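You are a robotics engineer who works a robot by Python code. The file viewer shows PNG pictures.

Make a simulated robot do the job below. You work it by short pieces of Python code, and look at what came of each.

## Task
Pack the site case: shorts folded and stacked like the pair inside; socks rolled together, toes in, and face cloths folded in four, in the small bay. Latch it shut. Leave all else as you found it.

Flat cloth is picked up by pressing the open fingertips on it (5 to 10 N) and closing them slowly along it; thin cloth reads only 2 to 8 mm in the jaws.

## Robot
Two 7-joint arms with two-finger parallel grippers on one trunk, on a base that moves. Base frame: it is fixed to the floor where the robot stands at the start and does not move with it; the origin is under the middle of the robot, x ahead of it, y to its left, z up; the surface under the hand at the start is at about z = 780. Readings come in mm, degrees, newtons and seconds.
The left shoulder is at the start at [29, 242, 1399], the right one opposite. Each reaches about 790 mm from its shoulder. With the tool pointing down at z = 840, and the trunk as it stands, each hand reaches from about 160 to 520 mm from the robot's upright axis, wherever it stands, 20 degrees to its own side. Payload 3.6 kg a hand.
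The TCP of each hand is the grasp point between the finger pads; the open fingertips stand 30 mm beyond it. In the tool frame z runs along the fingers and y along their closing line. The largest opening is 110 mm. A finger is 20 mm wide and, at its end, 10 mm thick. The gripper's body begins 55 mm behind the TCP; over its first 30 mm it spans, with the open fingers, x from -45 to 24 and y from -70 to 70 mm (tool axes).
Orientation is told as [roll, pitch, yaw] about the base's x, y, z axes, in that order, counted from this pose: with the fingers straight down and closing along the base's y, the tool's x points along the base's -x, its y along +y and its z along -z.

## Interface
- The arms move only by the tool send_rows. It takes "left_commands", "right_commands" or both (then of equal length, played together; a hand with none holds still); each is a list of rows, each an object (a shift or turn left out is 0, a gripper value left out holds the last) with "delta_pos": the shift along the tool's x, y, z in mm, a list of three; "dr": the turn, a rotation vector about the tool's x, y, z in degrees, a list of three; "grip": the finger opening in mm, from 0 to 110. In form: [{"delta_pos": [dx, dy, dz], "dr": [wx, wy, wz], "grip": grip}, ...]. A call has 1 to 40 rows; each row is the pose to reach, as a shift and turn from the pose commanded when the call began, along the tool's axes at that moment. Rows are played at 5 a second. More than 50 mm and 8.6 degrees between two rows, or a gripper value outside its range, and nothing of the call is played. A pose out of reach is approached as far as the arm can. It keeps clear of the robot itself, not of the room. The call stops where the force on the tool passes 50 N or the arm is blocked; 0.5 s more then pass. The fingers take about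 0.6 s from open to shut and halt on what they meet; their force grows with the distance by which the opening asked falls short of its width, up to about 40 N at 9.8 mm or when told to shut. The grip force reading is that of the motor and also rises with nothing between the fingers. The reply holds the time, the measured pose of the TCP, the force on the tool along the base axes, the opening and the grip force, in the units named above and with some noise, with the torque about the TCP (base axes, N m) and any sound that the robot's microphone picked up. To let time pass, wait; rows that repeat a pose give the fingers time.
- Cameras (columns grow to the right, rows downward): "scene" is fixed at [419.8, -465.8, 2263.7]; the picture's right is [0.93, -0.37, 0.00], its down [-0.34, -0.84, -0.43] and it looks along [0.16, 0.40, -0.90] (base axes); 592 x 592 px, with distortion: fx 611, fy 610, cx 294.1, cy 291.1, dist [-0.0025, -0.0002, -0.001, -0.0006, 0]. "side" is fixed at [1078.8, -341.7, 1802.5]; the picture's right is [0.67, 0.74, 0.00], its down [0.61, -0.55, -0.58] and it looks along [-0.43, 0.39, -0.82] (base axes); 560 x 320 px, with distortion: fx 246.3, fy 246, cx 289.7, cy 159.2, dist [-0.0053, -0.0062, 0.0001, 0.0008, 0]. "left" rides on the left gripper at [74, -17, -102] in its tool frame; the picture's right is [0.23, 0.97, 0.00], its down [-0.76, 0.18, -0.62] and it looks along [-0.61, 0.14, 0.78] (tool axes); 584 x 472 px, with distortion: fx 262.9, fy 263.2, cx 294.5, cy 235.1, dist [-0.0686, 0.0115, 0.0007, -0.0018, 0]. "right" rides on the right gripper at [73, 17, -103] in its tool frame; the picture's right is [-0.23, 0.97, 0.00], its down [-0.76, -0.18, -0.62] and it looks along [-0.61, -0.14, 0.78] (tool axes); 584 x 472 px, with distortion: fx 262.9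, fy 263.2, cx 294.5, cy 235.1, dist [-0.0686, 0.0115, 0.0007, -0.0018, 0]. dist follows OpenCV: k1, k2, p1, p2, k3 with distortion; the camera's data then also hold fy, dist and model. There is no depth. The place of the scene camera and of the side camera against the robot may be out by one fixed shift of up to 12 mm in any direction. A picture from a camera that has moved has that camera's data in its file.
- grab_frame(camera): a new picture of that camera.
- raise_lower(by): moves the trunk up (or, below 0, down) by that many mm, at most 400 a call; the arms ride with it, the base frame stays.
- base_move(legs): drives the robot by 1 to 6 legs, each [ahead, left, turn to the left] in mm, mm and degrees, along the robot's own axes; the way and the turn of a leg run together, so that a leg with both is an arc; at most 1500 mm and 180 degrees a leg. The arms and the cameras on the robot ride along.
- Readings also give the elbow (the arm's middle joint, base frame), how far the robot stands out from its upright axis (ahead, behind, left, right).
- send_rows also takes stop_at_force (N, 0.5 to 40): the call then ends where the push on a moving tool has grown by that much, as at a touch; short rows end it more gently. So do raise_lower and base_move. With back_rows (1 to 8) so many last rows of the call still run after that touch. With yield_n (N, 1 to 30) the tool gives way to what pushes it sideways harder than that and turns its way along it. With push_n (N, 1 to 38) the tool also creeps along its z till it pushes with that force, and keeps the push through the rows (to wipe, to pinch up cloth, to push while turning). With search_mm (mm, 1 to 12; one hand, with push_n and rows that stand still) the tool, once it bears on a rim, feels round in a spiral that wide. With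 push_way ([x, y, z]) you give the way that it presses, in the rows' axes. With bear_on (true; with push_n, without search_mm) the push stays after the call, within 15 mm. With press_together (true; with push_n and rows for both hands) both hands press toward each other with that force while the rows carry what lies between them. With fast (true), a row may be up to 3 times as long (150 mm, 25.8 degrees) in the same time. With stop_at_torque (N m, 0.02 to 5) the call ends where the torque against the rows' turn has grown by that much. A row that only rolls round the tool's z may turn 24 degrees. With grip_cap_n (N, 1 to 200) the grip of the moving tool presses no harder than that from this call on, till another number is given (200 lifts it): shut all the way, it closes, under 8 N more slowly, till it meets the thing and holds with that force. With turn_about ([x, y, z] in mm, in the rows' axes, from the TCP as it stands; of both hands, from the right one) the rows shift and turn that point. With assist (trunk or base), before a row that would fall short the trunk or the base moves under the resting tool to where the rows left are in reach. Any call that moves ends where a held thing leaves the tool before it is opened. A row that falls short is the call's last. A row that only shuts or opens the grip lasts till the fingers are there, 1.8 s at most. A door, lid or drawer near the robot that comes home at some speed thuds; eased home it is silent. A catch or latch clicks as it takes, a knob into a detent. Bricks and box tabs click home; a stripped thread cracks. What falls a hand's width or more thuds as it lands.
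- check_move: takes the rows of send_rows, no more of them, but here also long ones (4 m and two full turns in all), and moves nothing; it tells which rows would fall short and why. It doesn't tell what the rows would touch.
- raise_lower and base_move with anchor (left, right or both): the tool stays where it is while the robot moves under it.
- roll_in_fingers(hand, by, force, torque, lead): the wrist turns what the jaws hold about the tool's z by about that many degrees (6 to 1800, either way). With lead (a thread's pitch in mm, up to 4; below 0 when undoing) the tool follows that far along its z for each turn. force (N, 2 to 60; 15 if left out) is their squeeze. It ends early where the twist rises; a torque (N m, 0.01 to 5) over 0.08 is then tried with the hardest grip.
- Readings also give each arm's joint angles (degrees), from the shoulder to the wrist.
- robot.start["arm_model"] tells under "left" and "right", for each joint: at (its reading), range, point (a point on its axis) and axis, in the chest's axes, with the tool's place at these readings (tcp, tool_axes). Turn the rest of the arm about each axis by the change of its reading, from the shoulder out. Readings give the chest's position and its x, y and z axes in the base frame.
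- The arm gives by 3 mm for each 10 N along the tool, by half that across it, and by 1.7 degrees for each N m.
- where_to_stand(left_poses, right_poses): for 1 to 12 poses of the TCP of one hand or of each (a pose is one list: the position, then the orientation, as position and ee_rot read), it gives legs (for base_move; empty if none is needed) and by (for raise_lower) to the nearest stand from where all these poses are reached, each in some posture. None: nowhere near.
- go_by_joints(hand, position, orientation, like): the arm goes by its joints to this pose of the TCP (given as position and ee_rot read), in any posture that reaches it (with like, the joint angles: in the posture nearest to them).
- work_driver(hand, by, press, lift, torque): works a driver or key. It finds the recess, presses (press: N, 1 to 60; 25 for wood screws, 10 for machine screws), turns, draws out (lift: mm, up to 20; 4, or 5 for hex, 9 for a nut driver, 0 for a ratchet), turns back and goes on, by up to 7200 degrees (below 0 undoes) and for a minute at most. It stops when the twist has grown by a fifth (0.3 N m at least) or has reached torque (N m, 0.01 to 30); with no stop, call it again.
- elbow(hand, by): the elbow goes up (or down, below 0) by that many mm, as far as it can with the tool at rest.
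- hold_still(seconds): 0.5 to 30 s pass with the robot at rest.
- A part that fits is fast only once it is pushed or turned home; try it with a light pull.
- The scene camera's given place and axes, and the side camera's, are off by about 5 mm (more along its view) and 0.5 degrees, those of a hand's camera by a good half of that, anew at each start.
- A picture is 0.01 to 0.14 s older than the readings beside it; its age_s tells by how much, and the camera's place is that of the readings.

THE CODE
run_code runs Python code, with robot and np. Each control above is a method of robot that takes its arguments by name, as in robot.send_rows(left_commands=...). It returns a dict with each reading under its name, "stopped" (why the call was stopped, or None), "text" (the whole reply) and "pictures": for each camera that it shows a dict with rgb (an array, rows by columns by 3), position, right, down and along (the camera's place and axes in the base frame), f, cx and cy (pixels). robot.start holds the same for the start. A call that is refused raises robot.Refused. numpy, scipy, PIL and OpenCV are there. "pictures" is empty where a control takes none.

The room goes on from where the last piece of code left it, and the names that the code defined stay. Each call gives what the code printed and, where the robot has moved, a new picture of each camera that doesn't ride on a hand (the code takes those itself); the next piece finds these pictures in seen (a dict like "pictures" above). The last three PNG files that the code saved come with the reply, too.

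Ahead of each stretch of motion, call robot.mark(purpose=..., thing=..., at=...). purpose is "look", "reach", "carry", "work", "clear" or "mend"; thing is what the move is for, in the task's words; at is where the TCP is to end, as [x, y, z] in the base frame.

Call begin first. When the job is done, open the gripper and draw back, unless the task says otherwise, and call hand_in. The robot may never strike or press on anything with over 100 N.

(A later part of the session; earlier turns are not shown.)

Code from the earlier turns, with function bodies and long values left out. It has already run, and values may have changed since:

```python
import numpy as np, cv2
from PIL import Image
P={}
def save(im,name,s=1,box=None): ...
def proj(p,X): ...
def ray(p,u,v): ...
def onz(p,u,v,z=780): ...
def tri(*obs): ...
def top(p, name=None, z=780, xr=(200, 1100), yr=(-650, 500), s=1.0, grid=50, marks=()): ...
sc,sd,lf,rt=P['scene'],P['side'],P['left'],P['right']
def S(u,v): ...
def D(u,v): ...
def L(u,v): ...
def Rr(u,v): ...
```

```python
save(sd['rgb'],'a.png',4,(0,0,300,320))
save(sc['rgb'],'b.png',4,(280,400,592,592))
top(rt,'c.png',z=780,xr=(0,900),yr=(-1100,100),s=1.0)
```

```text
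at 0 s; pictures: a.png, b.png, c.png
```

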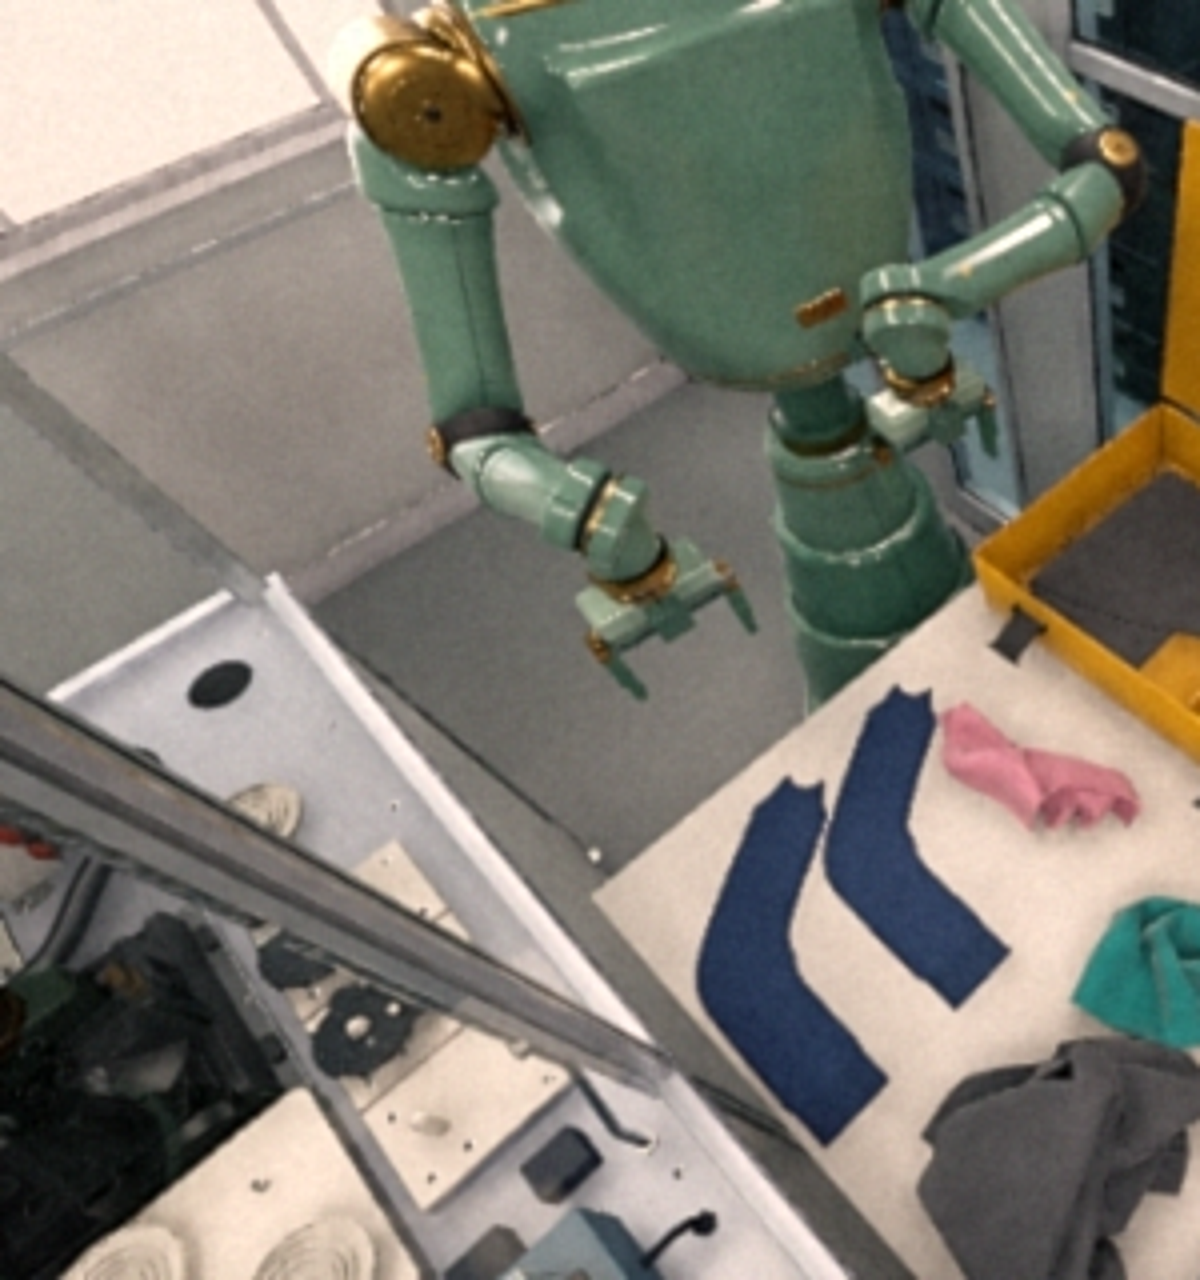

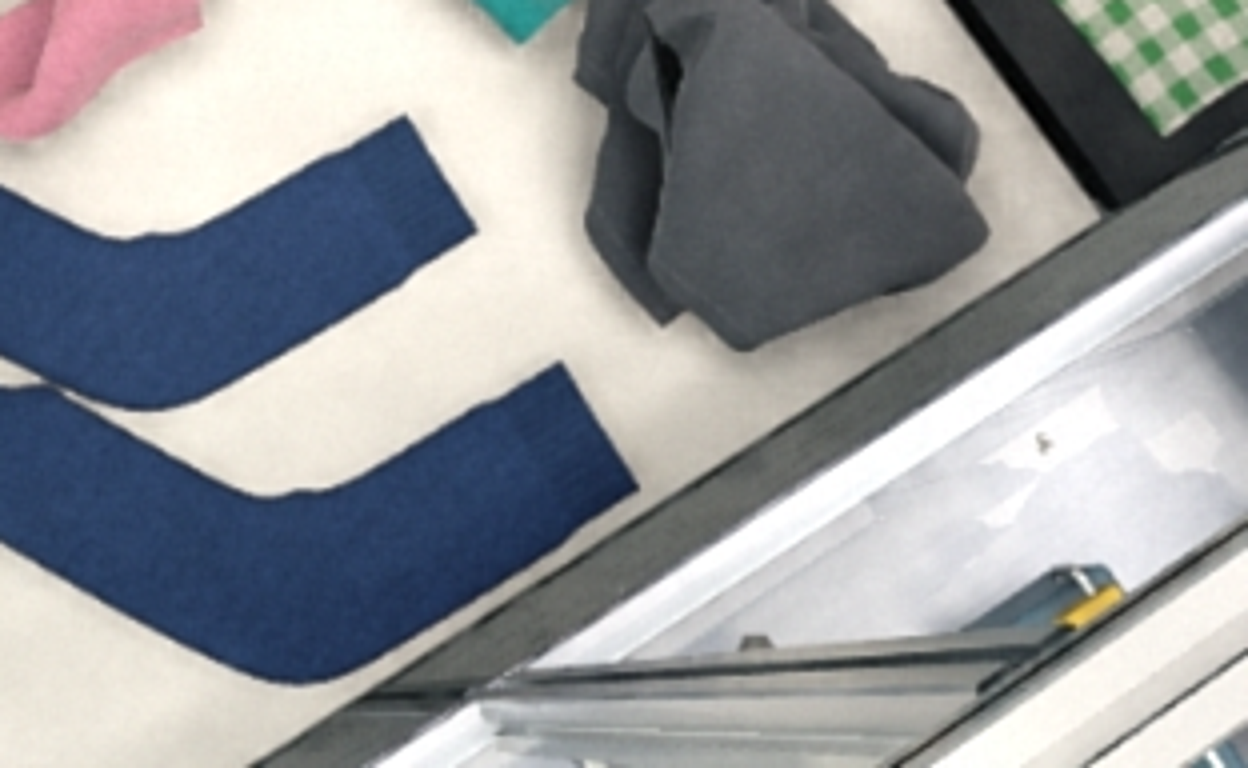

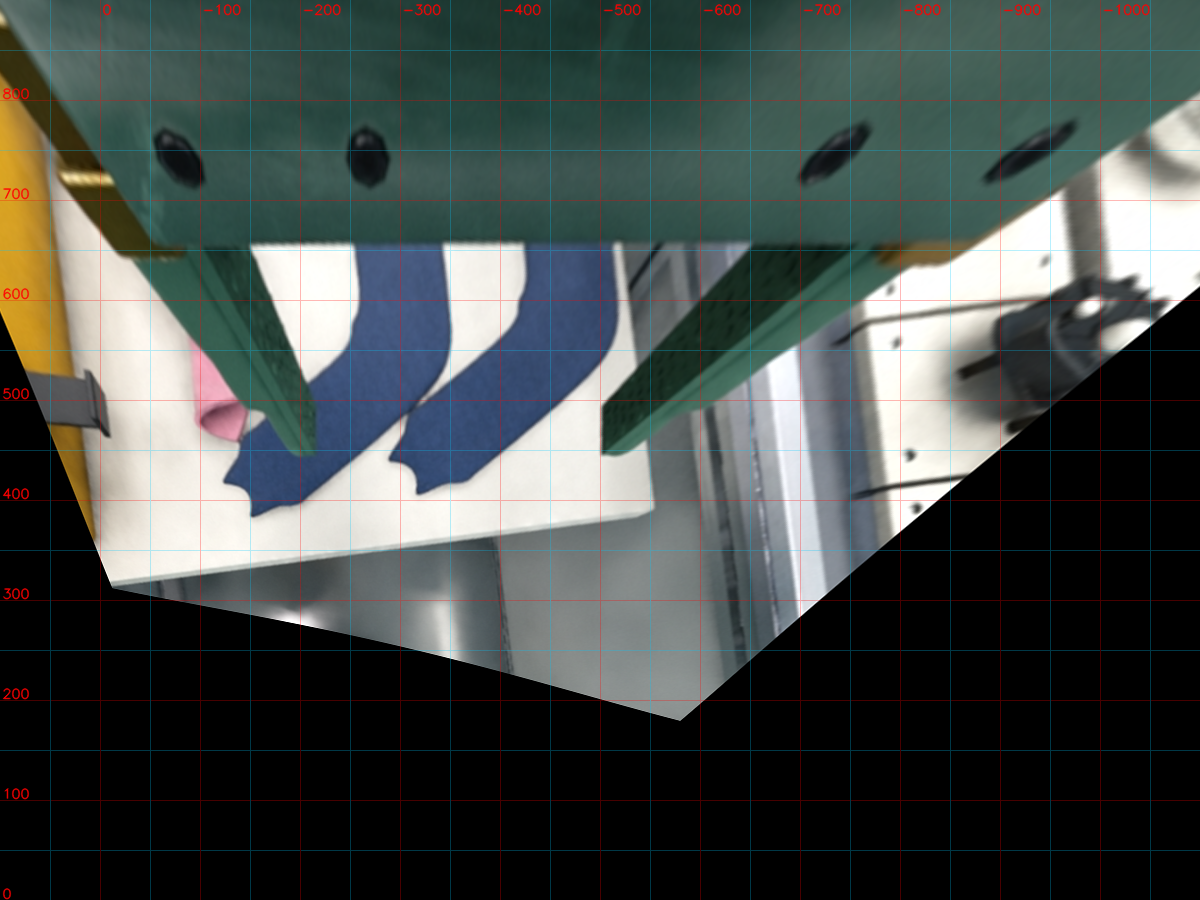

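```python
from scipy.spatial.transform import Rotation as Rot, Slerp
TH=np.radians(7.4); cT,sT=np.cos(TH),np.sin(TH)
def uv(X): return np.array([X[0]*cT+X[1]*sT,-X[0]*sT+X[1]*cT]+list(X[2:]))
def xy(U): return np.array([U[0]*cT-U[1]*sT,U[0]*sT+U[1]*cT]+list(U[2:]))
X,e=tri((sd,665/4,1075/4),(sc,280+490/4,400+705/4)); print('post',X,uv(X),e)
for z in (800,850,900,950):
    print(z,uv(onz(sd,272/4,580/4,z)).round(),uv(onz(sd,850/4,1275/4,z)).round(),uv(onz(sc,280+1240/4,400+200/4,z)).round(),uv(onz(sc,280+370/4,400+765/4,z)).round())
R0=np.diag([-1.,1,-1])
def RM(rpy): return Rot.from_euler('xyz',rpy,degrees=True).as_matrix()@R0
def RPY(M): return Rot.from_matrix(M@R0.T).as_euler('xyz',degrees=True)
AM=robot.start['arm_model']
def fk(h,q,full=False):
    m=AM[h]; R=np.eye(3); t=np.zeros(3); pts=[]
    for i in range(7):
        a=np.array(m['axis'][i]);a=a/np.linalg.norm(a); p=np.array(m['point'][i])
        pts.append(R@p+t)
        Ri=Rot.from_rotvec(a*np.radians(q[i]-m['at'][i])).as_matrix()
        t=R@(p-Ri@p)+t; R=R@Ri
    pos=R@np.array(m['tcp'])+t; Rt=R@np.array(m['tool_axes']).T
    return (pos,Rt,np.array(pts)) if full else (pos,Rt)
for h in ('left','right'):
    print(h,fk(h,[0,0,0,0,0,0,0],True))
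for pos in [[400,-300,810],[600,-300,810],[650,-300,810],[750,-300,810],[850,-300,810],[850,-100,810],[900,-100,810],[950,-100,810],[1000,-200,810]]:
    print(pos,robot.where_to_stand(right_poses=[pos+[0,0,0]])['text'].replace('\n',' '),'|',robot.where_to_stand(left_poses=[pos+[0,0,0]])['text'].replace('\n',' '))
r=robot.check_move(right_commands=[{'delta_pos':[-250,0,200]}]); print(r['text'])
r=robot.check_move(right_commands=[{'delta_pos':[-400,0,200]}]); print(r['text'])
print(r.keys())
```

```text
post [ 634.78556431 -549.23516302  837.88387546] [ 558.75946794 -626.41825799  837.88387546] [array([ 0.3, -0.3]), array([0.5, 0.6])]
800 [-379. -629.  800.] [ 800. -622.  800.] [1100. -618.  800.] [ 491. -621.  800.]
850 [-309. -622.  850.] [ 811. -615.  850.] [1075. -614.  850.] [ 487. -617.  850.]
900 [-239. -614.  900.] [ 823. -607.  900.] [1050. -611.  900.] [ 482. -614.  900.]
950 [-169. -607.  950.] [ 834. -600.  950.] [1024. -607.  950.] [ 477. -610.  950.]
left (array([  19.94575922,  241.82156567, -789.85304721]), array([[-9.99967745e-01, -7.21680022e-05,  4.47752809e-04],
       [-8.25234394e-05,  1.00001442e+00,  8.71966088e-05],
       [-4.37465388e-04,  4.81066333e-05, -9.99977541e-01]]), array([[ 1.95000000e+01,  1.73800000e+02,  2.00000000e-01],
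       [ 1.95059055e+01,  2.41800000e+02,  1.96571181e-01],
       [ 1.95938370e+01,  2.41847258e+02, -9.33920501e+01],
       [ 4.88144091e+01,  2.41835588e+02, -3.11766518e+02],
       [ 1.96659773e+01,  2.41779409e+02, -4.03923209e+02],
       [ 1.97918058e+01,  2.41728222e+02, -5.99818746e+02],
       [ 1.98429335e+01,  2.41748064e+02, -6.54828627e+02]]))
right (array([  19.82489115, -241.66701279, -789.74584275]), array([[-9.99977190e-01,  1.36985148e-04,  3.51293225e-04],
       [ 1.83039790e-04,  1.00001603e+00,  7.19781701e-05],
       [-3.41015456e-04,  1.19348642e-04, -9.99989976e-01]]), array([[ 1.95000000e+01, -1.73600000e+02,  3.00000000e-01],
       [ 1.94992668e+01, -2.41600000e+02,  3.00039645e-01],
       [ 1.95626165e+01, -2.41612371e+02, -9.33045320e+01],
       [ 4.87207786e+01, -2.41642023e+02, -3.11751232e+02],
       [ 1.96153453e+01, -2.41654340e+02, -4.03926357e+02],
       [ 1.96580840e+01, -2.41716074e+02, -5.99769340e+02],
       [ 1.96780147e+01, -2.41706211e+02, -6.54690643e+02]]))
[400, -300, 810] legs: [] by: -100.0 | legs: [[150.0, -150.0, 0.0]] by: -200.0
[600, -300, 810] legs: [] by: -400.0 | legs: [[225.0, -225.0, 0.0]] by: -200.0
[650, -300, 810] legs: [[75.0, 0.0, 0.0]] by: -300.0 | legs: [[225.0, -225.0, 0.0]] by: -300.0
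[750, -300, 810] legs: [[75.0, -75.0, 0.0], [0.0, 0.0, 15.0]] by: -400.0 | legs: [[225.0, -225.0, 0.0], [0.0, 0.0, -15.0]] by: -300.0
[850, -300, 810] legs: [[225.0, -75.0, 0.0], [0.0, 0.0, 30.0]] by: -200.0 | legs: [[225.0, -225.0, 0.0], [0.0, 0.0, -30.0]] by: -300.0
[850, -100, 810] legs: [[225.0, 75.0, 0.0], [0.0, 0.0, 30.0]] by: -200.0 | legs: [[225.0, -225.0, 0.0], [0.0, 0.0, -15.0]] by: -300.0
[900, -100, 810] legs: [[225.0, 0.0, 0.0], [0.0, 0.0, 60.0]] by: -200.0 | legs: [[225.0, -225.0, 0.0], [0.0, 0.0, -30.0]] by: -300.0
[950, -100, 810] legs: [[225.0, -225.0, 0.0], [0.0, 0.0, 60.0]] by: -300.0 | legs: [[225.0, -150.0, 0.0], [0.0, 0.0, -60.0]] by: -300.0
[1000, -200, 810] legs: [[225.0, -225.0, 0.0], [0.0, 0.0, 60.0]] by: -300.0 | legs: [[225.0, -225.0, 0.0], [0.0, 0.0, -60.0]] by: -300.0
right hand would fall short: row 1 (row 1: the arm is stretched; short by 104.0 mm and 0.0 degrees; the last pose is in reach with the trunk moved by -250.0 mm; with assist the robot looks for a place from which the rows are in reach)
right hand would fall short: row 1 (row 1: the arm is stretched; short by 231.0 mm and 0.0 degrees; the last pose is in reach with the trunk moved by -450.0 mm; with assist the robot looks for a place from which the rows are in reach)
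dict_keys(['stopped', 'text', 'right hand would fall short', 'pictures'])
at 0 s; pictures: scene, side
```

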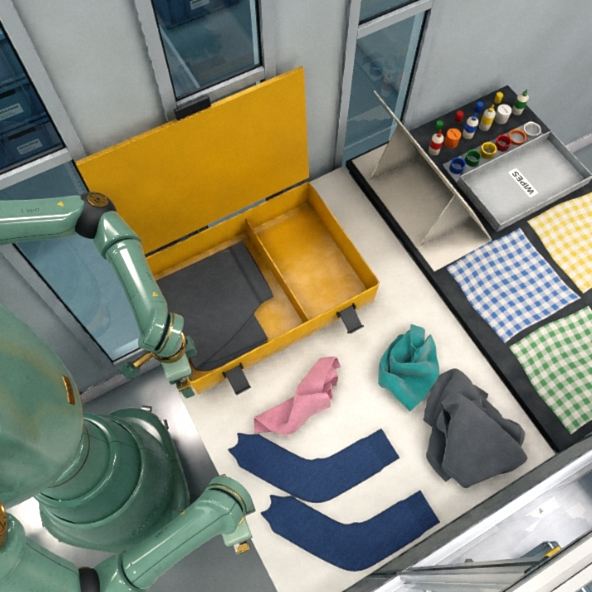

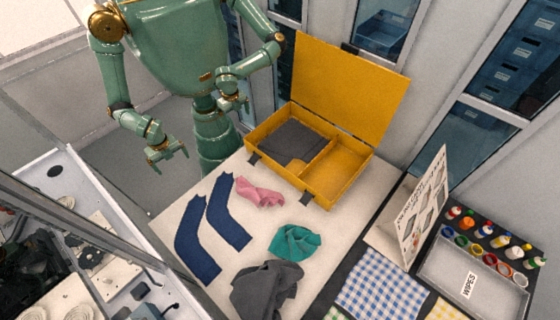

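```python
import re
for z in (810,900,1000,1100,1250):
  out=[]
  for x in range(550,950,25):
    r=robot.check_move(right_commands=[{'delta_pos':[-(x-356),76,1009-z]}])
    t=r['text']; m=re.search(r'trunk moved by (-?[\d.]+)',t)
    out.append((x,m.group(1) if m else ('ok' if 'short' not in t else 'no')))
  print(z,out)
print(t)
```

```text
810 [(550, '-150.0'), (575, '-200.0'), (600, '-250.0'), (625, '-250.0'), (650, '-300.0'), (675, '-350.0'), (700, '-400.0'), (725, '-450.0'), (750, '-400.0'), (775, '-500.0'), (800, '-300.0'), (825, '-300.0'), (850, '-300.0'), (875, '-300.0'), (900, '-300.0'), (925, '-300.0')]
900 [(550, 'ok'), (575, '-150.0'), (600, '-200.0'), (625, '-250.0'), (650, '-300.0'), (675, '-350.0'), (700, '-400.0'), (725, '-350.0'), (750, '-450.0'), (775, '-150.0'), (800, '-300.0'), (825, '-300.0'), (850, '-300.0'), (875, '-150.0'), (900, '-300.0'), (925, '-300.0')]
1000 [(550, 'ok'), (575, 'ok'), (600, '-150.0'), (625, '-200.0'), (650, '-150.0'), (675, '-250.0'), (700, '-300.0'), (725, '-300.0'), (750, '-300.0'), (775, '-150.0'), (800, '-150.0'), (825, '-300.0'), (850, '-300.0'), (875, '-150.0'), (900, '-150.0'), (925, '-300.0')]
1100 [(550, 'ok'), (575, 'ok'), (600, 'ok'), (625, 'ok'), (650, '-150.0'), (675, '-300.0'), (700, '-150.0'), (725, '-300.0'), (750, 'no'), (775, 'no'), (800, '-150.0'), (825, '-300.0'), (850, 'no'), (875, 'no'), (900, '-150.0'), (925, '-300.0')]
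1250 [(550, 'ok'), (575, 'ok'), (600, 'ok'), (625, 'ok'), (650, 'no'), (675, 'no'), (700, 'no'), (725, 'no'), (750, 'no'), (775, 'no'), (800, 'no'), (825, 'no'), (850, 'no'), (875, 'no'), (900, 'no'), (925, 'no')]
right hand would fall short: row 1 (row 1: the arm is stretched; short by 328.0 mm and 0.0 degrees; no clear posture reaches the last pose from here; it does with the base 450.0 mm ahead and 0.0 to the left; with assist the robot looks for a place from which the rows are in reach)
at 0 s; pictures: scene, side
```

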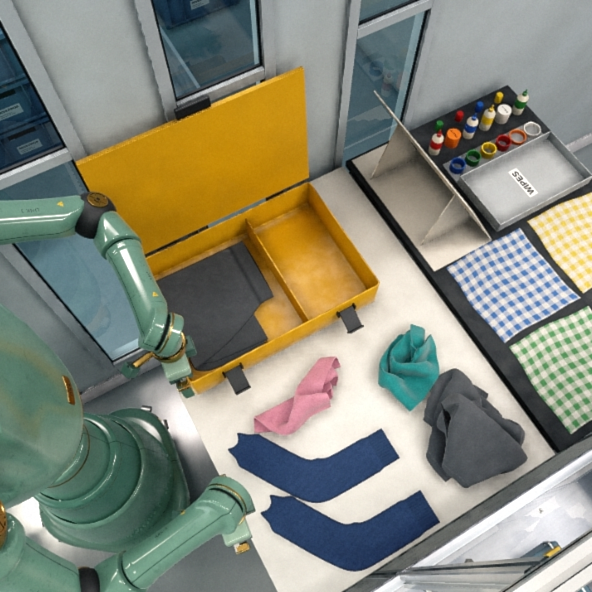

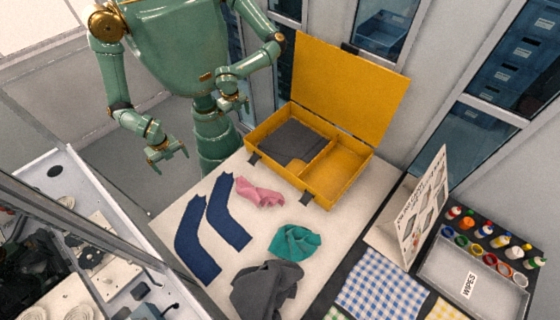

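```python
print(tri(S(136,780),D(302,228)))
def draw_circles(p,cs,name,s=3,box=None):
    im=np.array(Image.fromarray(p['rgb']).resize((p['rgb'].shape[1]*s,p['rgb'].shape[0]*s),Image.BICUBIC))
    for (cx,cy,z,r) in cs:
        a=np.linspace(0,2*np.pi,60); W=np.stack([cx+r*np.cos(a),cy+r*np.sin(a),np.full_like(a,z)],-1)
        q=((proj(p,W)+0.5)*s).astype(np.int32); cv2.polylines(im,[q],True,(255,0,0),1)
    if box: im=im[box[1]*s:box[3]*s,box[0]*s:box[2]*s]
    Image.fromarray(im).save(name)
cs=[(0,0,1000,100),(0,0,800,70),(0,0,600,120),(0,0,400,160),(0,0,100,260)]
draw_circles(sc,cs,'a.png',4,(0,280,260,592)); draw_circles(sd,cs,'b.png',5,(80,0,300,200))
for rp,lp in [([[750,-440,810,0,0,0],[430,-330,810,0,0,0]],[[730,-280,810,0,0,0],[420,-160,810,0,0,0]]),
              ([[430,-330,810,0,0,0],[420,-160,810,0,0,0]],[[750,-440,810,0,0,0],[730,-280,810,0,0,0]]),
              ([[450,-450,810,0,0,0],[750,-450,810,0,0,0]],[[450,-100,810,0,0,0],[750,-100,810,0,0,0]])]:
    print(robot.where_to_stand(right_poses=rp,left_poses=lp)['text'])
```

```text
(array([ 1.38975436e+02, -5.35747907e-01,  1.12490968e+03]), [array([-0. , -0.1]), array([-0.,  0.])])
legs: None
by: None
legs: None
by: None
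legs: [[225.0, -225.0, 0.0]]
by: -200.0
at 0 s; pictures: scene, side, a.png, b.png
```

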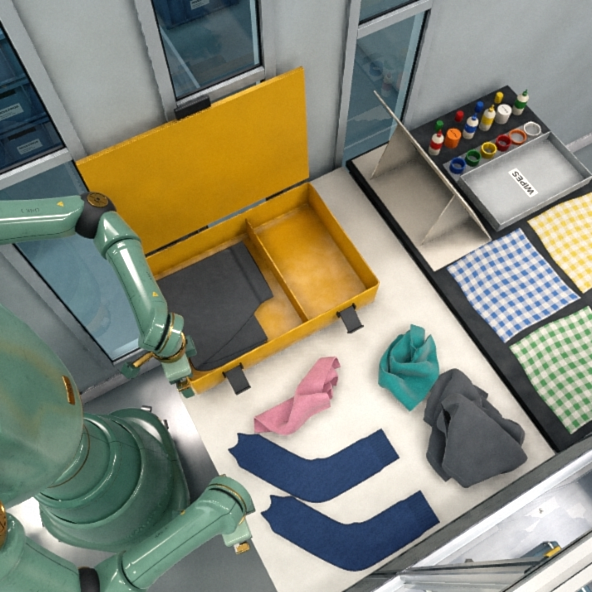

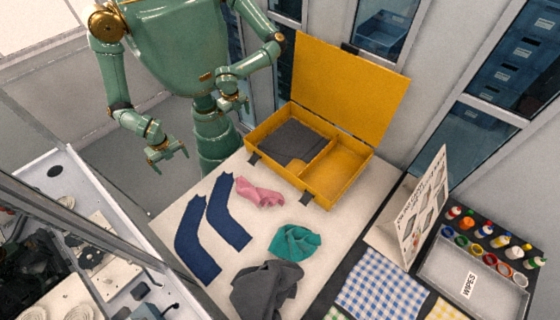

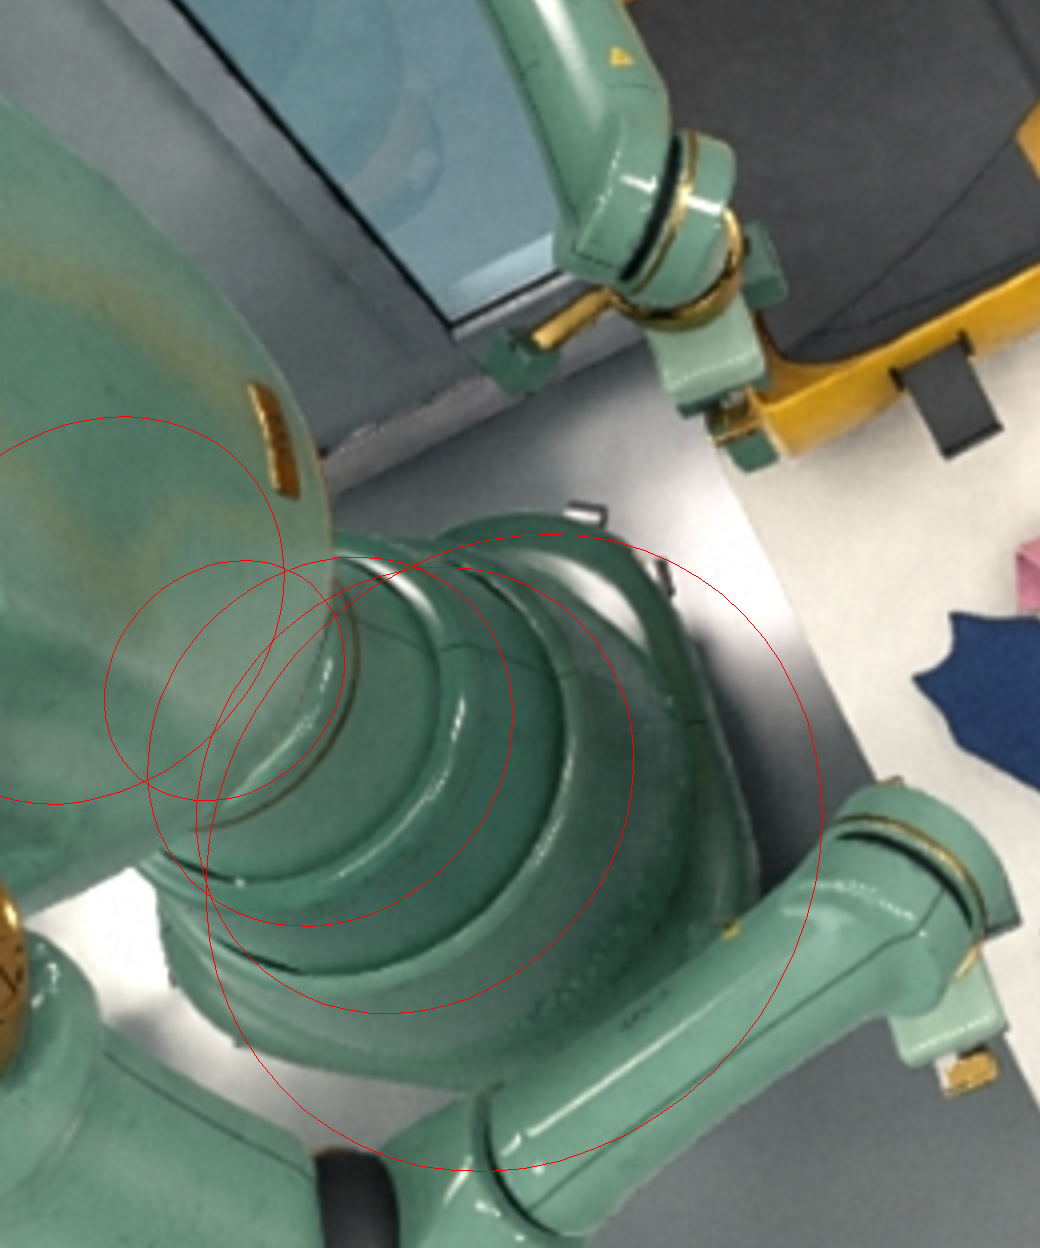

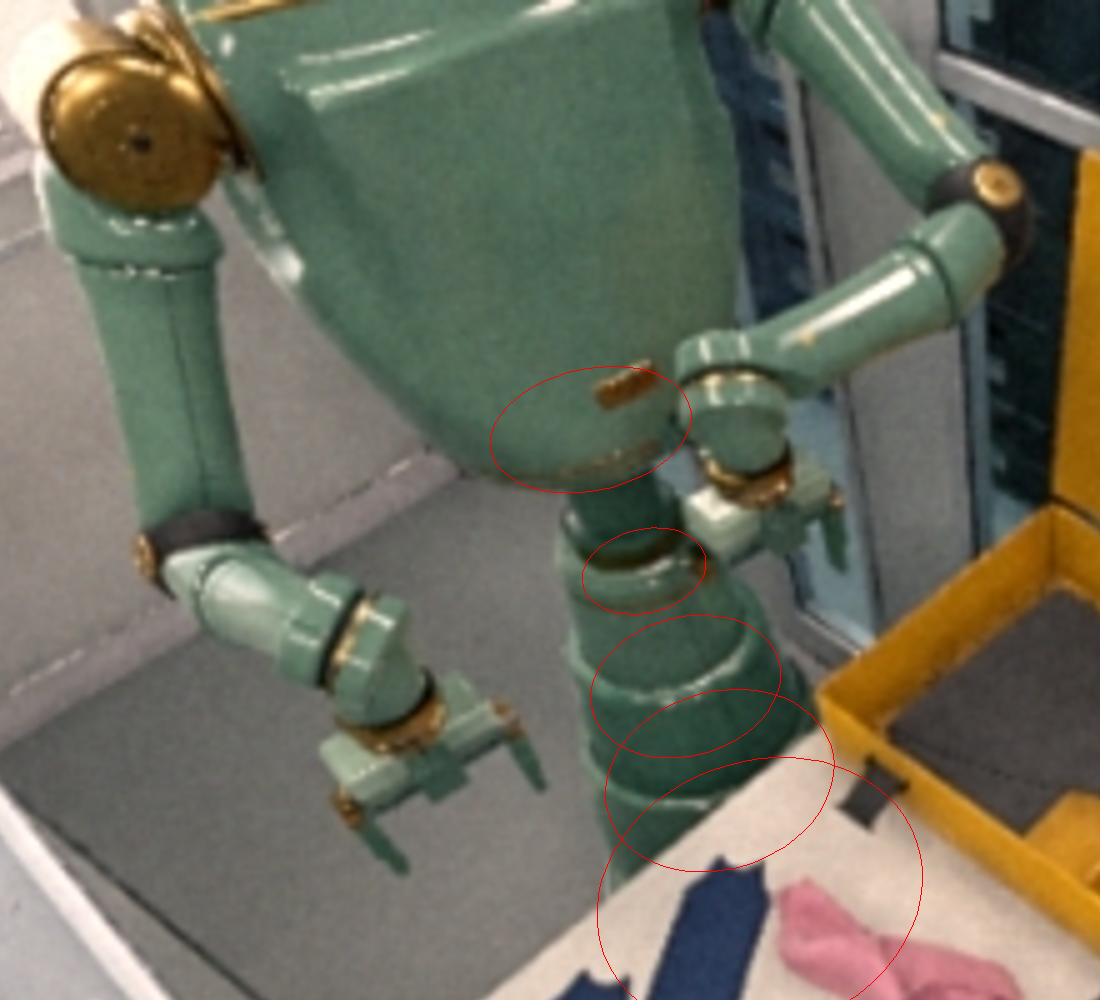

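```python
from scipy.interpolate import PchipInterpolator
from scipy.optimize import least_squares
RT=Rot.from_euler('z',TH).as_matrix()
CORR={'scene':np.zeros(3),'side':np.zeros(3),'left':np.zeros(3),'right':np.zeros(3)}
def tcam(p,c):
    q=dict(p); q['position']=RT.T@np.array(p['position'])+CORR[c]
    for k in ('right','down','along'): q[k]=RT.T@np.array(p[k])
    return q
def cam(c,n=1):
    ps=[robot.grab_frame(camera=c)['pictures'][c] for i in range(n)]
    q=tcam(ps[0],c)
    if n>1: q['rgb']=np.mean([p['rgb'].astype(float) for p in ps],0).round().astype(np.uint8)
    return q
C0={c:cam(c,4) for c in CORR}
def blue(im):
    im=im.astype(float); return ((im[...,2]-im[...,0])>22)&(im[...,2]>im[...,1]+8)&(im[...,0]<110)
ims={c:top(C0[c],z=782,xr=(300,800),yr=(-620,-100),s=2,grid=0) for c in C0}
ms={c:blue(ims[c]).astype(np.float32) for c in ims}
vis=np.zeros_like(ms['scene']); vis[int((800-440)*2):,:]=1
for c in ('scene','side','left'):
    best=[]
    for du in range(-30,31):
        for dv in range(-30,31):
            m=np.roll(np.roll(ms[c],-du,0),-dv,1)
            best.append((np.abs((m-ms['right'])[750:900:2,::2]).sum(),du/2,dv/2))
    print(c,min(best))
Image.fromarray((np.stack([ms['scene'],ms['right'],ms['left']],-1)*255).astype(np.uint8)).save('a.png')
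```

```text
scene (np.float32(543.0), 5.5, -6.5)
side (np.float32(1256.0), -1.0, -2.5)
left (np.float32(821.0), -1.0, 1.0)
at 0 s; pictures: a.png
```

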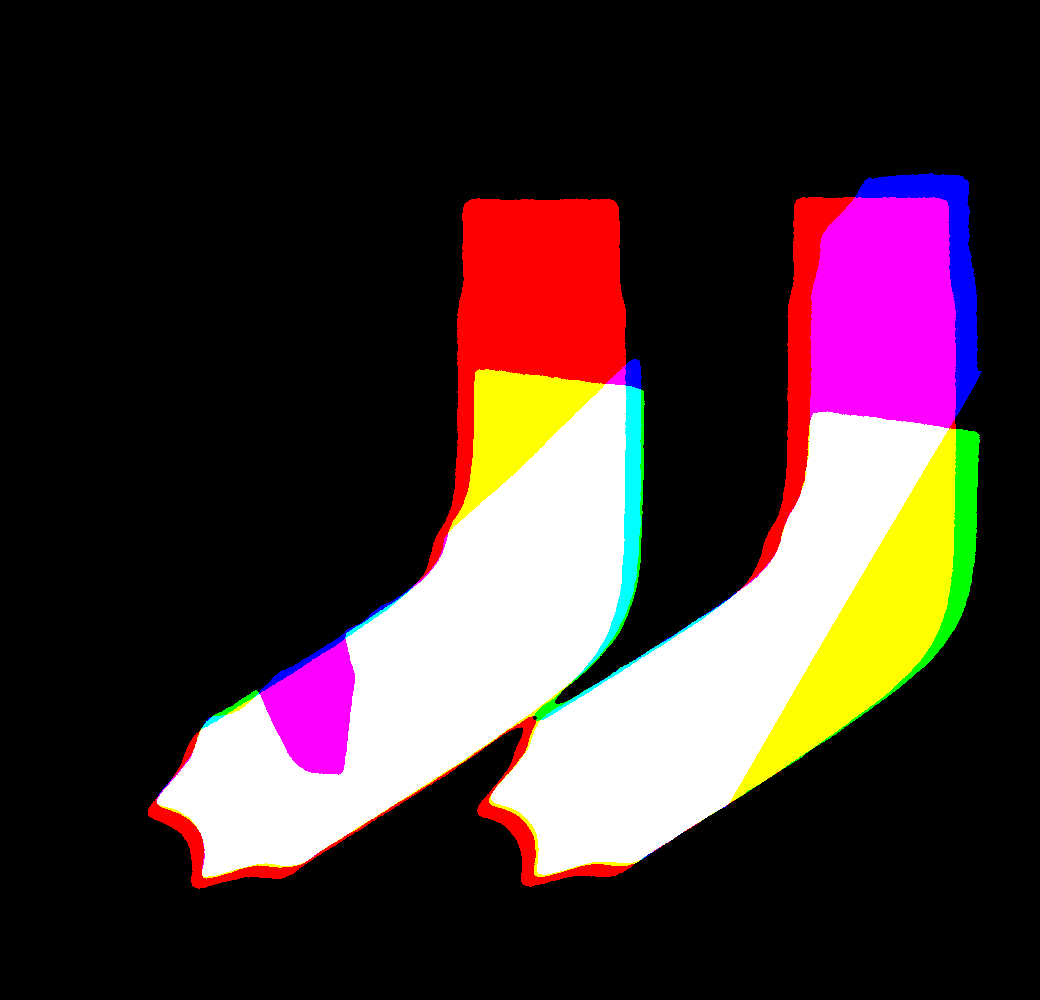

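```python
CORR['scene'][:]=[5,-6,0]; CORR['side'][:]=[3,-3,0]
def O(yaw=0,pitch=0,roll=0):
    # orientation in table frame: tilt about the tool's own axes after yaw. pitch>0: fingers point ahead (away from the camera side)
    return Rot.from_euler('z',yaw,degrees=True).as_matrix()@Rot.from_euler('y',-pitch,degrees=True).as_matrix()@Rot.from_euler('x',roll,degrees=True).as_matrix()@R0
def bp(U,M): return [float(a) for a in list(RT@np.array(U,float))+list(RPY(RT@M))]
def wts(Ls=None,Rs=None):
    k={}
    if Ls: k['left_poses']=[bp(*a) for a in Ls]
    if Rs: k['right_poses']=[bp(*a) for a in Rs]
    return robot.where_to_stand(**k)['text'].replace('\n',' ')
for yl in (-90,-56,0,34):
  for yr in (0,90):
    print(yl,yr,wts([([395,-378,812],O(yl)),([392,-213,812],O(yl))],[([680,-540,812],O(yr)),([680,-375,812],O(yr))]))
C0={c:cam(c,4) for c in CORR}
top(C0['scene'],'a.png',z=783,xr=(280,1050),yr=(-640,30),s=1.6);
```

```text
-90 0 legs: [[150.0, -225.0, 0.0], [0.0, 0.0, 15.0]] by: -300.0
-90 90 legs: [[150.0, -225.0, 0.0], [0.0, 0.0, 15.0]] by: -300.0
-56 0 legs: [[150.0, -300.0, 0.0], [0.0, 0.0, 30.0]] by: -200.0
-56 90 legs: [[150.0, -300.0, 0.0], [0.0, 0.0, 30.0]] by: -200.0
0 0 legs: [[150.0, -300.0, 0.0], [0.0, 0.0, 30.0]] by: -200.0
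0 90 legs: [[150.0, -300.0, 0.0], [0.0, 0.0, 30.0]] by: -200.0
34 0 legs: [[150.0, -300.0, 0.0], [0.0, 0.0, 30.0]] by: -200.0
34 90 legs: [[150.0, -300.0, 0.0], [0.0, 0.0, 30.0]] by: -200.0
at 0 s; pictures: scene, side, a.png
```

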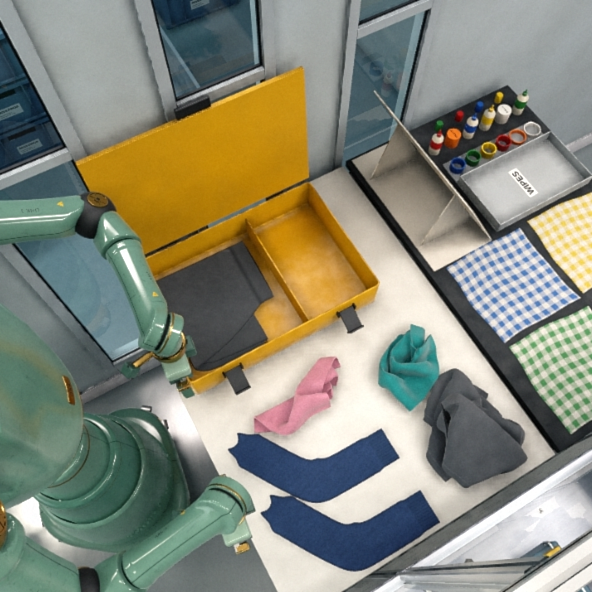

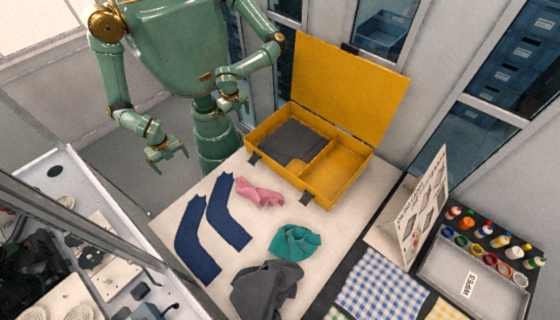

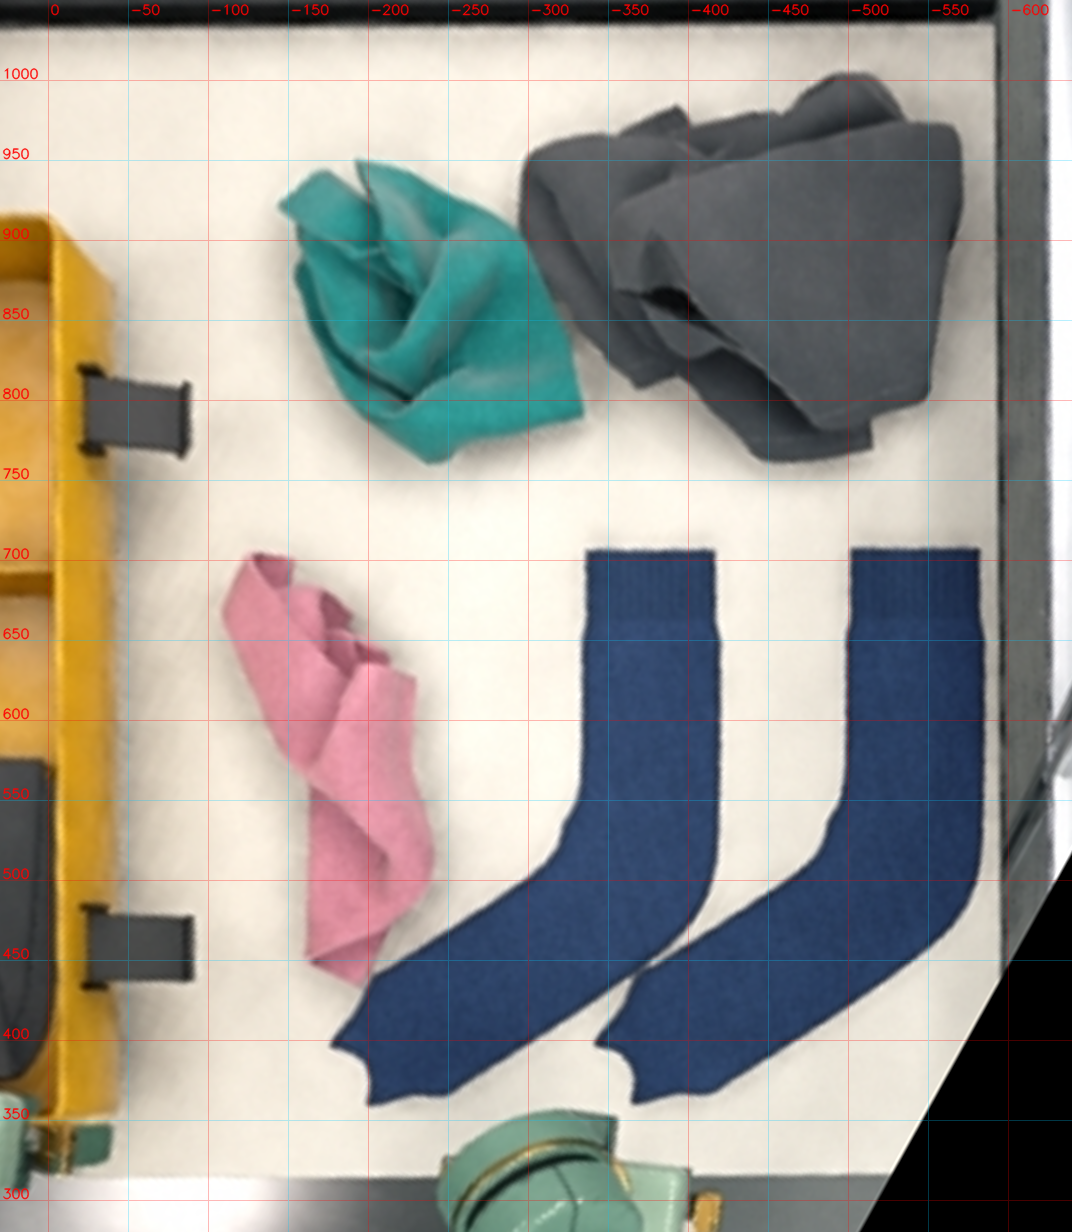

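```python
def fk_j(h,q):
    m=AM[h]; R=np.eye(3); t=np.zeros(3); pts=[];axs=[]
    for i in range(7):
        a=AX[h][i]; p=PT[h][i]
        pts.append(R@p+t); axs.append(R@a)
        th=np.radians(q[i]-m['at'][i]); K=KK[h][i]
        Ri=np.eye(3)+np.sin(th)*K+(1-np.cos(th))*K@K
        t=R@(p-Ri@p)+t; R=R@Ri
    pos=R@np.array(m['tcp'])+t; Rt=R@TA[h]
    pts=np.array(pts);axs=np.array(axs)
    J=np.vstack([np.cross(axs,pos-pts).T,axs.T*300])
    return pos,Rt,pts,J
AX={h:[np.array(a)/np.linalg.norm(a) for a in AM[h]['axis']] for h in AM}
PT={h:np.array(AM[h]['point']) for h in AM}
KK={h:[np.array([[0,-a[2],a[1]],[a[2],0,-a[0]],[-a[1],a[0],0]]) for a in AX[h]] for h in AM}
TA={h:Rot.from_matrix(np.array(AM[h]['tool_axes']).T).as_matrix() for h in AM}
LIM={h:np.array(AM[h]['range']) for h in AM}
def ik(h,pos,M,q0,fix=None,it=60):
    q=np.array(q0,float); free=[i for i in range(7) if i!=fix]
    for k in range(it):
        p,R,pts,J=fk_j(h,q)
        e=np.r_[pos-p,300*Rot.from_matrix(M@R.T).as_rotvec()]
        if np.linalg.norm(e)<0.5: break
        Jf=J[:,free]; dq=np.degrees(Jf.T@np.linalg.solve(Jf@Jf.T+100*np.eye(6),e))
        dq*=min(1,20/np.abs(dq).max()); q[free]+=dq
        q=np.clip(q,LIM[h][:,0],LIM[h][:,1])
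    return q,np.linalg.norm(e),pts
def chestclear(pts,tcp):
    segs=[(pts[2]*0.5+pts[3]*0.5,pts[3]),(pts[3],pts[5]),(pts[5],pts[6])]
    best=1e9
    for a,b in segs:
        for s in np.linspace(0,1,8):
            X=a+(b-a)*s
            if X[2]<-430 or X[2]>100: continue
            hw=np.interp(X[2],[-430,-275,-100,0],[100,150,185,175]); fr=np.interp(X[2],[-430,-275,0],[100,135,135])
            rr=((abs(X[0])/fr)**3+(abs(X[1])/hw)**3)**(1/3)
            best=min(best,np.hypot(X[0],X[1])*(1-1/rr)-42)
    return best
def standeval(h,U,M,st,q0=None):
    u,v,hd,cx,cz,bow=st
    Rc=Rot.from_euler('z',hd,degrees=True).as_matrix(); c=np.array([u,v,0])+Rc@[cx,0,cz]; Rc=Rc@Rot.from_euler('y',bow,degrees=True).as_matrix()
    pos=Rc.T@(np.array(U)-c); Mc=Rc.T@M; out=[]
    for j3 in (0,20,40,60,80,100):
        q=np.array(q0 if q0 is not None else AM[h]['at']); q[2]=j3*np.sign(q[2])
        q,e,pts=ik(h,pos,Mc,q,fix=2)
        if e<2: out.append((q.round().astype(int).tolist(),(c+Rc@pts[3]).round().astype(int).tolist(),int(chestclear(pts,pos))))
    return out
for st in [(130,-170,0,20,1150,3),(130,-170,-12,20,1150,3),(150,-200,-8,9,1200,0)]:
    print('stand',st)
    for h,U,M in [('left',[395,-378,812],O(-56)),('left',[392,-213,812],O(-56)),('right',[680,-540,812],O(0)),('right',[680,-540,812],O(0,20)),('right',[450,-400,812],O(0))]:
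        print(h,U); 
        for o in standeval(h,U,M,st): print('   ',o)
```

```text
stand (130, -170, 0, 20, 1150, 3)
left [395, -378, 812]
left [392, -213, 812]
    ([48, 4, -80, 111, 101, -138, 92], [394, 68, 931], 73)
    ([71, 4, -100, 111, 99, -106, 86], [458, 68, 1028], 74)
right [680, -540, 812]
    ([47, 16, 0, 61, 142, 134, 123], [398, -496, 952], 116)
right [680, -540, 812]
    ([32, 20, 0, 82, 163, 113, 141], [338, -517, 907], 115)
right [450, -400, 812]
stand (130, -170, -12, 20, 1150, 3)
left [395, -378, 812]
    ([33, -22, -60, 81, 79, -150, 86], [339, -108, 913], -16)
    ([53, -14, -80, 81, 93, -126, 89], [423, -92, 965], 37)
    ([74, -14, -100, 82, 103, -99, 85], [469, -102, 1049], 63)
left [392, -213, 812]
    ([49, 15, -80, 119, 101, -135, 101], [450, 63, 938], 75)
    ([71, 15, -100, 119, 97, -106, 96], [508, 51, 1028], 75)
right [680, -540, 812]
    ([64, 1, 0, 31, 144, 112, 131], [398, -477, 1022], 102)
right [680, -540, 812]
    ([44, 2, 0, 66, 153, 106, 134], [338, -475, 934], 81)
right [450, -400, 812]
    ([28, 26, -40, 117, 152, 156, 153], [233, -560, 897], 121)
stand (150, -200, -8, 9, 1200, 0)
left [395, -378, 812]
    ([20, -20, -60, 81, 62, -139, 70], [305, -110, 939], -34)
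    ([40, -13, -80, 81, 81, -124, 80], [393, -89, 977], 17)
    ([60, -13, -100, 81, 93, -101, 82], [451, -98, 1048], 48)
left [392, -213, 812]
    ([16, 10, -60, 117, 86, -154, 85], [315, 49, 905], 27)
    ([37, 17, -80, 117, 87, -130, 88], [406, 73, 957], 55)
    ([57, 17, -100, 117, 87, -106, 89], [474, 63, 1031], 55)
right [680, -540, 812]
    ([49, 2, 0, 44, 144, 113, 133], [395, -491, 1018], 87)
right [680, -540, 812]
    ([33, 4, 0, 70, 156, 100, 140], [332, -492, 954], 71)
right [450, -400, 812]
    ([16, 25, -40, 116, 156, 142, 166], [229, -572, 927], 114)
at 0 s; pictures: none, as the robot has not moved
```

```python
ST=dict(robot.start); CMD={}; GR={'left':110,'right':110}; LOG=[]
def meas(h): return RT.T@np.array(ST[h+'_position'],float), RT.T@RM(ST[h+'_ee_rot'])
def ypr(M):
    a=Rot.from_matrix(M@R0.T).as_euler('ZYX',degrees=True); return np.array([a[0],-a[1],a[2]])
def sync(*hs):
    for h in hs or ('left','right'): CMD[h]=meas(h)
sync()
def chest():
    return RT.T@np.array(ST['chest position'],float), RT.T@np.array(ST['chest axes'],float).T
def show(*hs):
    for h in hs or ('left','right'):
        p,M=meas(h)
        print(h[0].upper(),p.round(1),'ypr',ypr(M).round(0),'F',(RT.T@np.array(ST[h+'_contact_force'])).round(1),'gap',ST[h+'_finger_gap'],'gf',ST[h+'_finger_force'],'elb',(RT.T@np.array(ST[h+'_elbow'])).round(),'q',np.round(ST[h+'_joint angles']).astype(int).tolist())
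def upd(r,quiet=False):
    ST.update({k:v for k,v in r.items() if k!='pictures'}); LOG.append(r['text'])
    ex=[k for k in r if k not in robot.start and k!='pictures']
    if r['stopped']: print('STOPPED:',r['stopped'])
    for k in ex: print('  ',k,':',r[k])
    for c,p in r.get('pictures',{}).items(): PIC[c]=tcam(p,c)
PIC={}
def mark(purpose,thing,at): robot.mark(purpose=purpose,thing=thing,at=[float(a) for a in RT@np.array(at,float)])
def build(W,step=40,rot=7.5,n=None):
    hs=list(W); K=len(W[hs[0]]); wp={}
    for h in hs:
        cur=[np.array(CMD[h][0],float),CMD[h][1],GR[h]]; l=[list(cur)]
        for w in W[h]:
            w=list(w)+[None]*(3-len(w))
            cur=[np.array(w[0],float) if w[0] is not None else cur[0], w[1] if w[1] is not None else cur[1], w[2] if w[2] is not None else cur[2]]
            l.append(list(cur))
        wp[h]=l
    steps=step if hasattr(step,'__len__') else [step]*K
    ns=[]
    for k in range(K):
        m=1
        for h in hs:
            a,b=wp[h][k],wp[h][k+1]
            m=max(m,np.linalg.norm(b[0]-a[0])/steps[k],np.degrees(Rot.from_matrix(b[1]@a[1].T).magnitude())/rot)
        m=int(np.ceil(m-1e-6))
        if n is not None and n[k]: m=max(m,n[k])
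        ns.append(m)
    while True:
        T=np.r_[0,np.cumsum(ns)]; tt=np.arange(1,T[-1]+1); out={}; bad=set()
        for h in hs:
            Pp=np.array([w[0] for w in wp[h]])
            pos=PchipInterpolator(T,Pp)(tt) if K>1 else Pp[0]+(Pp[1]-Pp[0])*(tt/T[-1])[:,None]
            Ms=Slerp(T,Rot.from_matrix(np.array([w[1] for w in wp[h]])))(tt).as_matrix()
            g=np.interp(tt,T,[w[2] for w in wp[h]])
            d=np.linalg.norm(np.diff(np.vstack([Pp[0],pos]),axis=0),axis=1)
            for i in np.where(d>LIMSTEP[0])[0]: bad.add(int(np.searchsorted(T,i+1)-1))
            out[h]=list(zip(pos,Ms,g))
        if not bad: return out
        for k in bad: ns[k]+=1
LIMSTEP=[48]
def torows(h,seq):
    p0,M0=CMD[h]
    return [{'delta_pos':[float(a) for a in M0.T@(p-p0)],'dr':[float(a) for a in np.degrees(Rot.from_matrix(M0.T@M).as_rotvec())],'grip':float(np.clip(g,0,110))} for p,M,g in seq]
def predict(seqs):
    c,Rc=chest()
    for h,seq in seqs.items():
        q=np.array(ST[h+'_joint angles'],float); E=[];worst=0
        for p,M,g in seq:
            q,e,pts=ik(h,Rc.T@(p-c),Rc.T@M,q); E.append(c+Rc@pts[3]); worst=max(worst,e)
        E=np.array(E); print('  pred',h,len(seq),'rows; elbow v',E[:,1].min().round(),E[:,1].max().round(),'zmin',E[:,2].min().round(),'end',E[-1].round(),'q',q.round().astype(int).tolist(),'err',round(worst))
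def chk(L=None,R=None,step=40,rot=7.5,n=None):
    W={h:w for h,w in (('left',L),('right',R)) if w}
    seqs=build(W,step,rot,n); predict(seqs)
    N=len(next(iter(seqs.values()))); idx=np.unique(np.linspace(0,N-1,min(N,40)).round().astype(int))
    r=robot.check_move(**{h+'_commands':torows(h,[s[i] for i in idx]) for h,s in seqs.items()}); print('  check:',r['text']); return 'short' not in r['text'] or 'no row' in r['text']
def play(seqs,quiet=False,**kw):
    N=len(next(iter(seqs.values()))); nch=int(np.ceil(N/40)); cuts=np.linspace(0,N,nch+1).round().astype(int)
    for a,b in zip(cuts[:-1],cuts[1:]):
        r=robot.send_rows(**{h+'_commands':torows(h,s[a:b]) for h,s in seqs.items()},**kw); upd(r)
        off=False
        for h,s in seqs.items():
            p,M,g=s[b-1]; GR[h]=g; pm,Mm=meas(h)
            if r['stopped'] or 'push_n' in kw or 'yield_n' in kw or 'assist' in kw: CMD[h]=(pm,Mm)
            elif np.linalg.norm(pm-p)>6 or np.degrees(Rot.from_matrix(Mm@M.T).magnitude())>3: CMD[h]=(pm,Mm); off=True; print('  OFF',h,(pm-p).round(1))
            else: CMD[h]=(p,M)
        if r['stopped'] or off: break
    if not quiet: show(*seqs)
    return r
def go(L=None,R=None,step=40,rot=7.5,n=None,quiet=False,**kw):
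    W={h:w for h,w in (('left',L),('right',R)) if w}
    return play(build(W,step,rot,n),quiet,**kw)
def base():
    x,y,hd=ST['robot x, y, heading']; b=uv([x,y]); return b[0],b[1],hd-np.degrees(TH)
def drive(u,v,hd,**kw):
    u0,v0,h0=base(); t=hd-h0; a=np.radians(h0+t/2); d=np.array([u-u0,v-v0])
    k=1 if abs(t)<1e-3 else np.radians(t/2)/np.sin(np.radians(t/2))
    leg=[float(k*(d[0]*np.cos(a)+d[1]*np.sin(a))),float(k*(-d[0]*np.sin(a)+d[1]*np.cos(a))),float(t)]
    r=robot.base_move(legs=[leg],**kw); upd(r); sync(); print('base',np.round(base(),1),'chest',chest()[0].round()); show(); return r
def trunk(by,**kw):
    r=robot.raise_lower(by=by,**kw); upd(r); sync(); print('chest',chest()[0].round(),'bow',np.degrees(np.arcsin(-chest()[1][2,0])).round(1),ST['trunk travel left (down, up)']); show(); return r
def via(U,M,st):
    # pose to take now so that, riding along, it is (U,M) at stand st
    u0,v0,h0=base(); Rz=Rot.from_euler('z',h0-st[2],degrees=True).as_matrix()
    return Rz@(np.array(U,float)-[st[0],st[1],0])+[u0,v0,0], Rz@M
stA=(140,-165,-10)
wl=[via([400,-330,1130],O(-57),stA)+(44,)]; wr=[via([640,-505,1130],O(0),stA)+(44,)]
print(base(),wl[0][0],wr[0][0]); chk(wl,wr)
```

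```text
(np.float64(1.1642462755441958), np.float64(-0.3528889483696934), np.float64(-7.500000000000001)) [ 268.1139828  -153.85480479 1130.        ] [ 515.51894877 -318.2195906  1130.        ]
  pred left 7 rows; elbow v 127.0 231.0 zmin 1246.0 end [ 328.  127. 1281.] q [68, -8, -85, 95, 111, -124, 96] err 0
  pred right 7 rows; elbow v -379.0 -340.0 zmin 1123.0 end [ 242. -340. 1228.] q [52, 14, -21, 68, 145, 150, 123] err 0
  check: every row is in reach
at 0 s; pictures: scene, side
```

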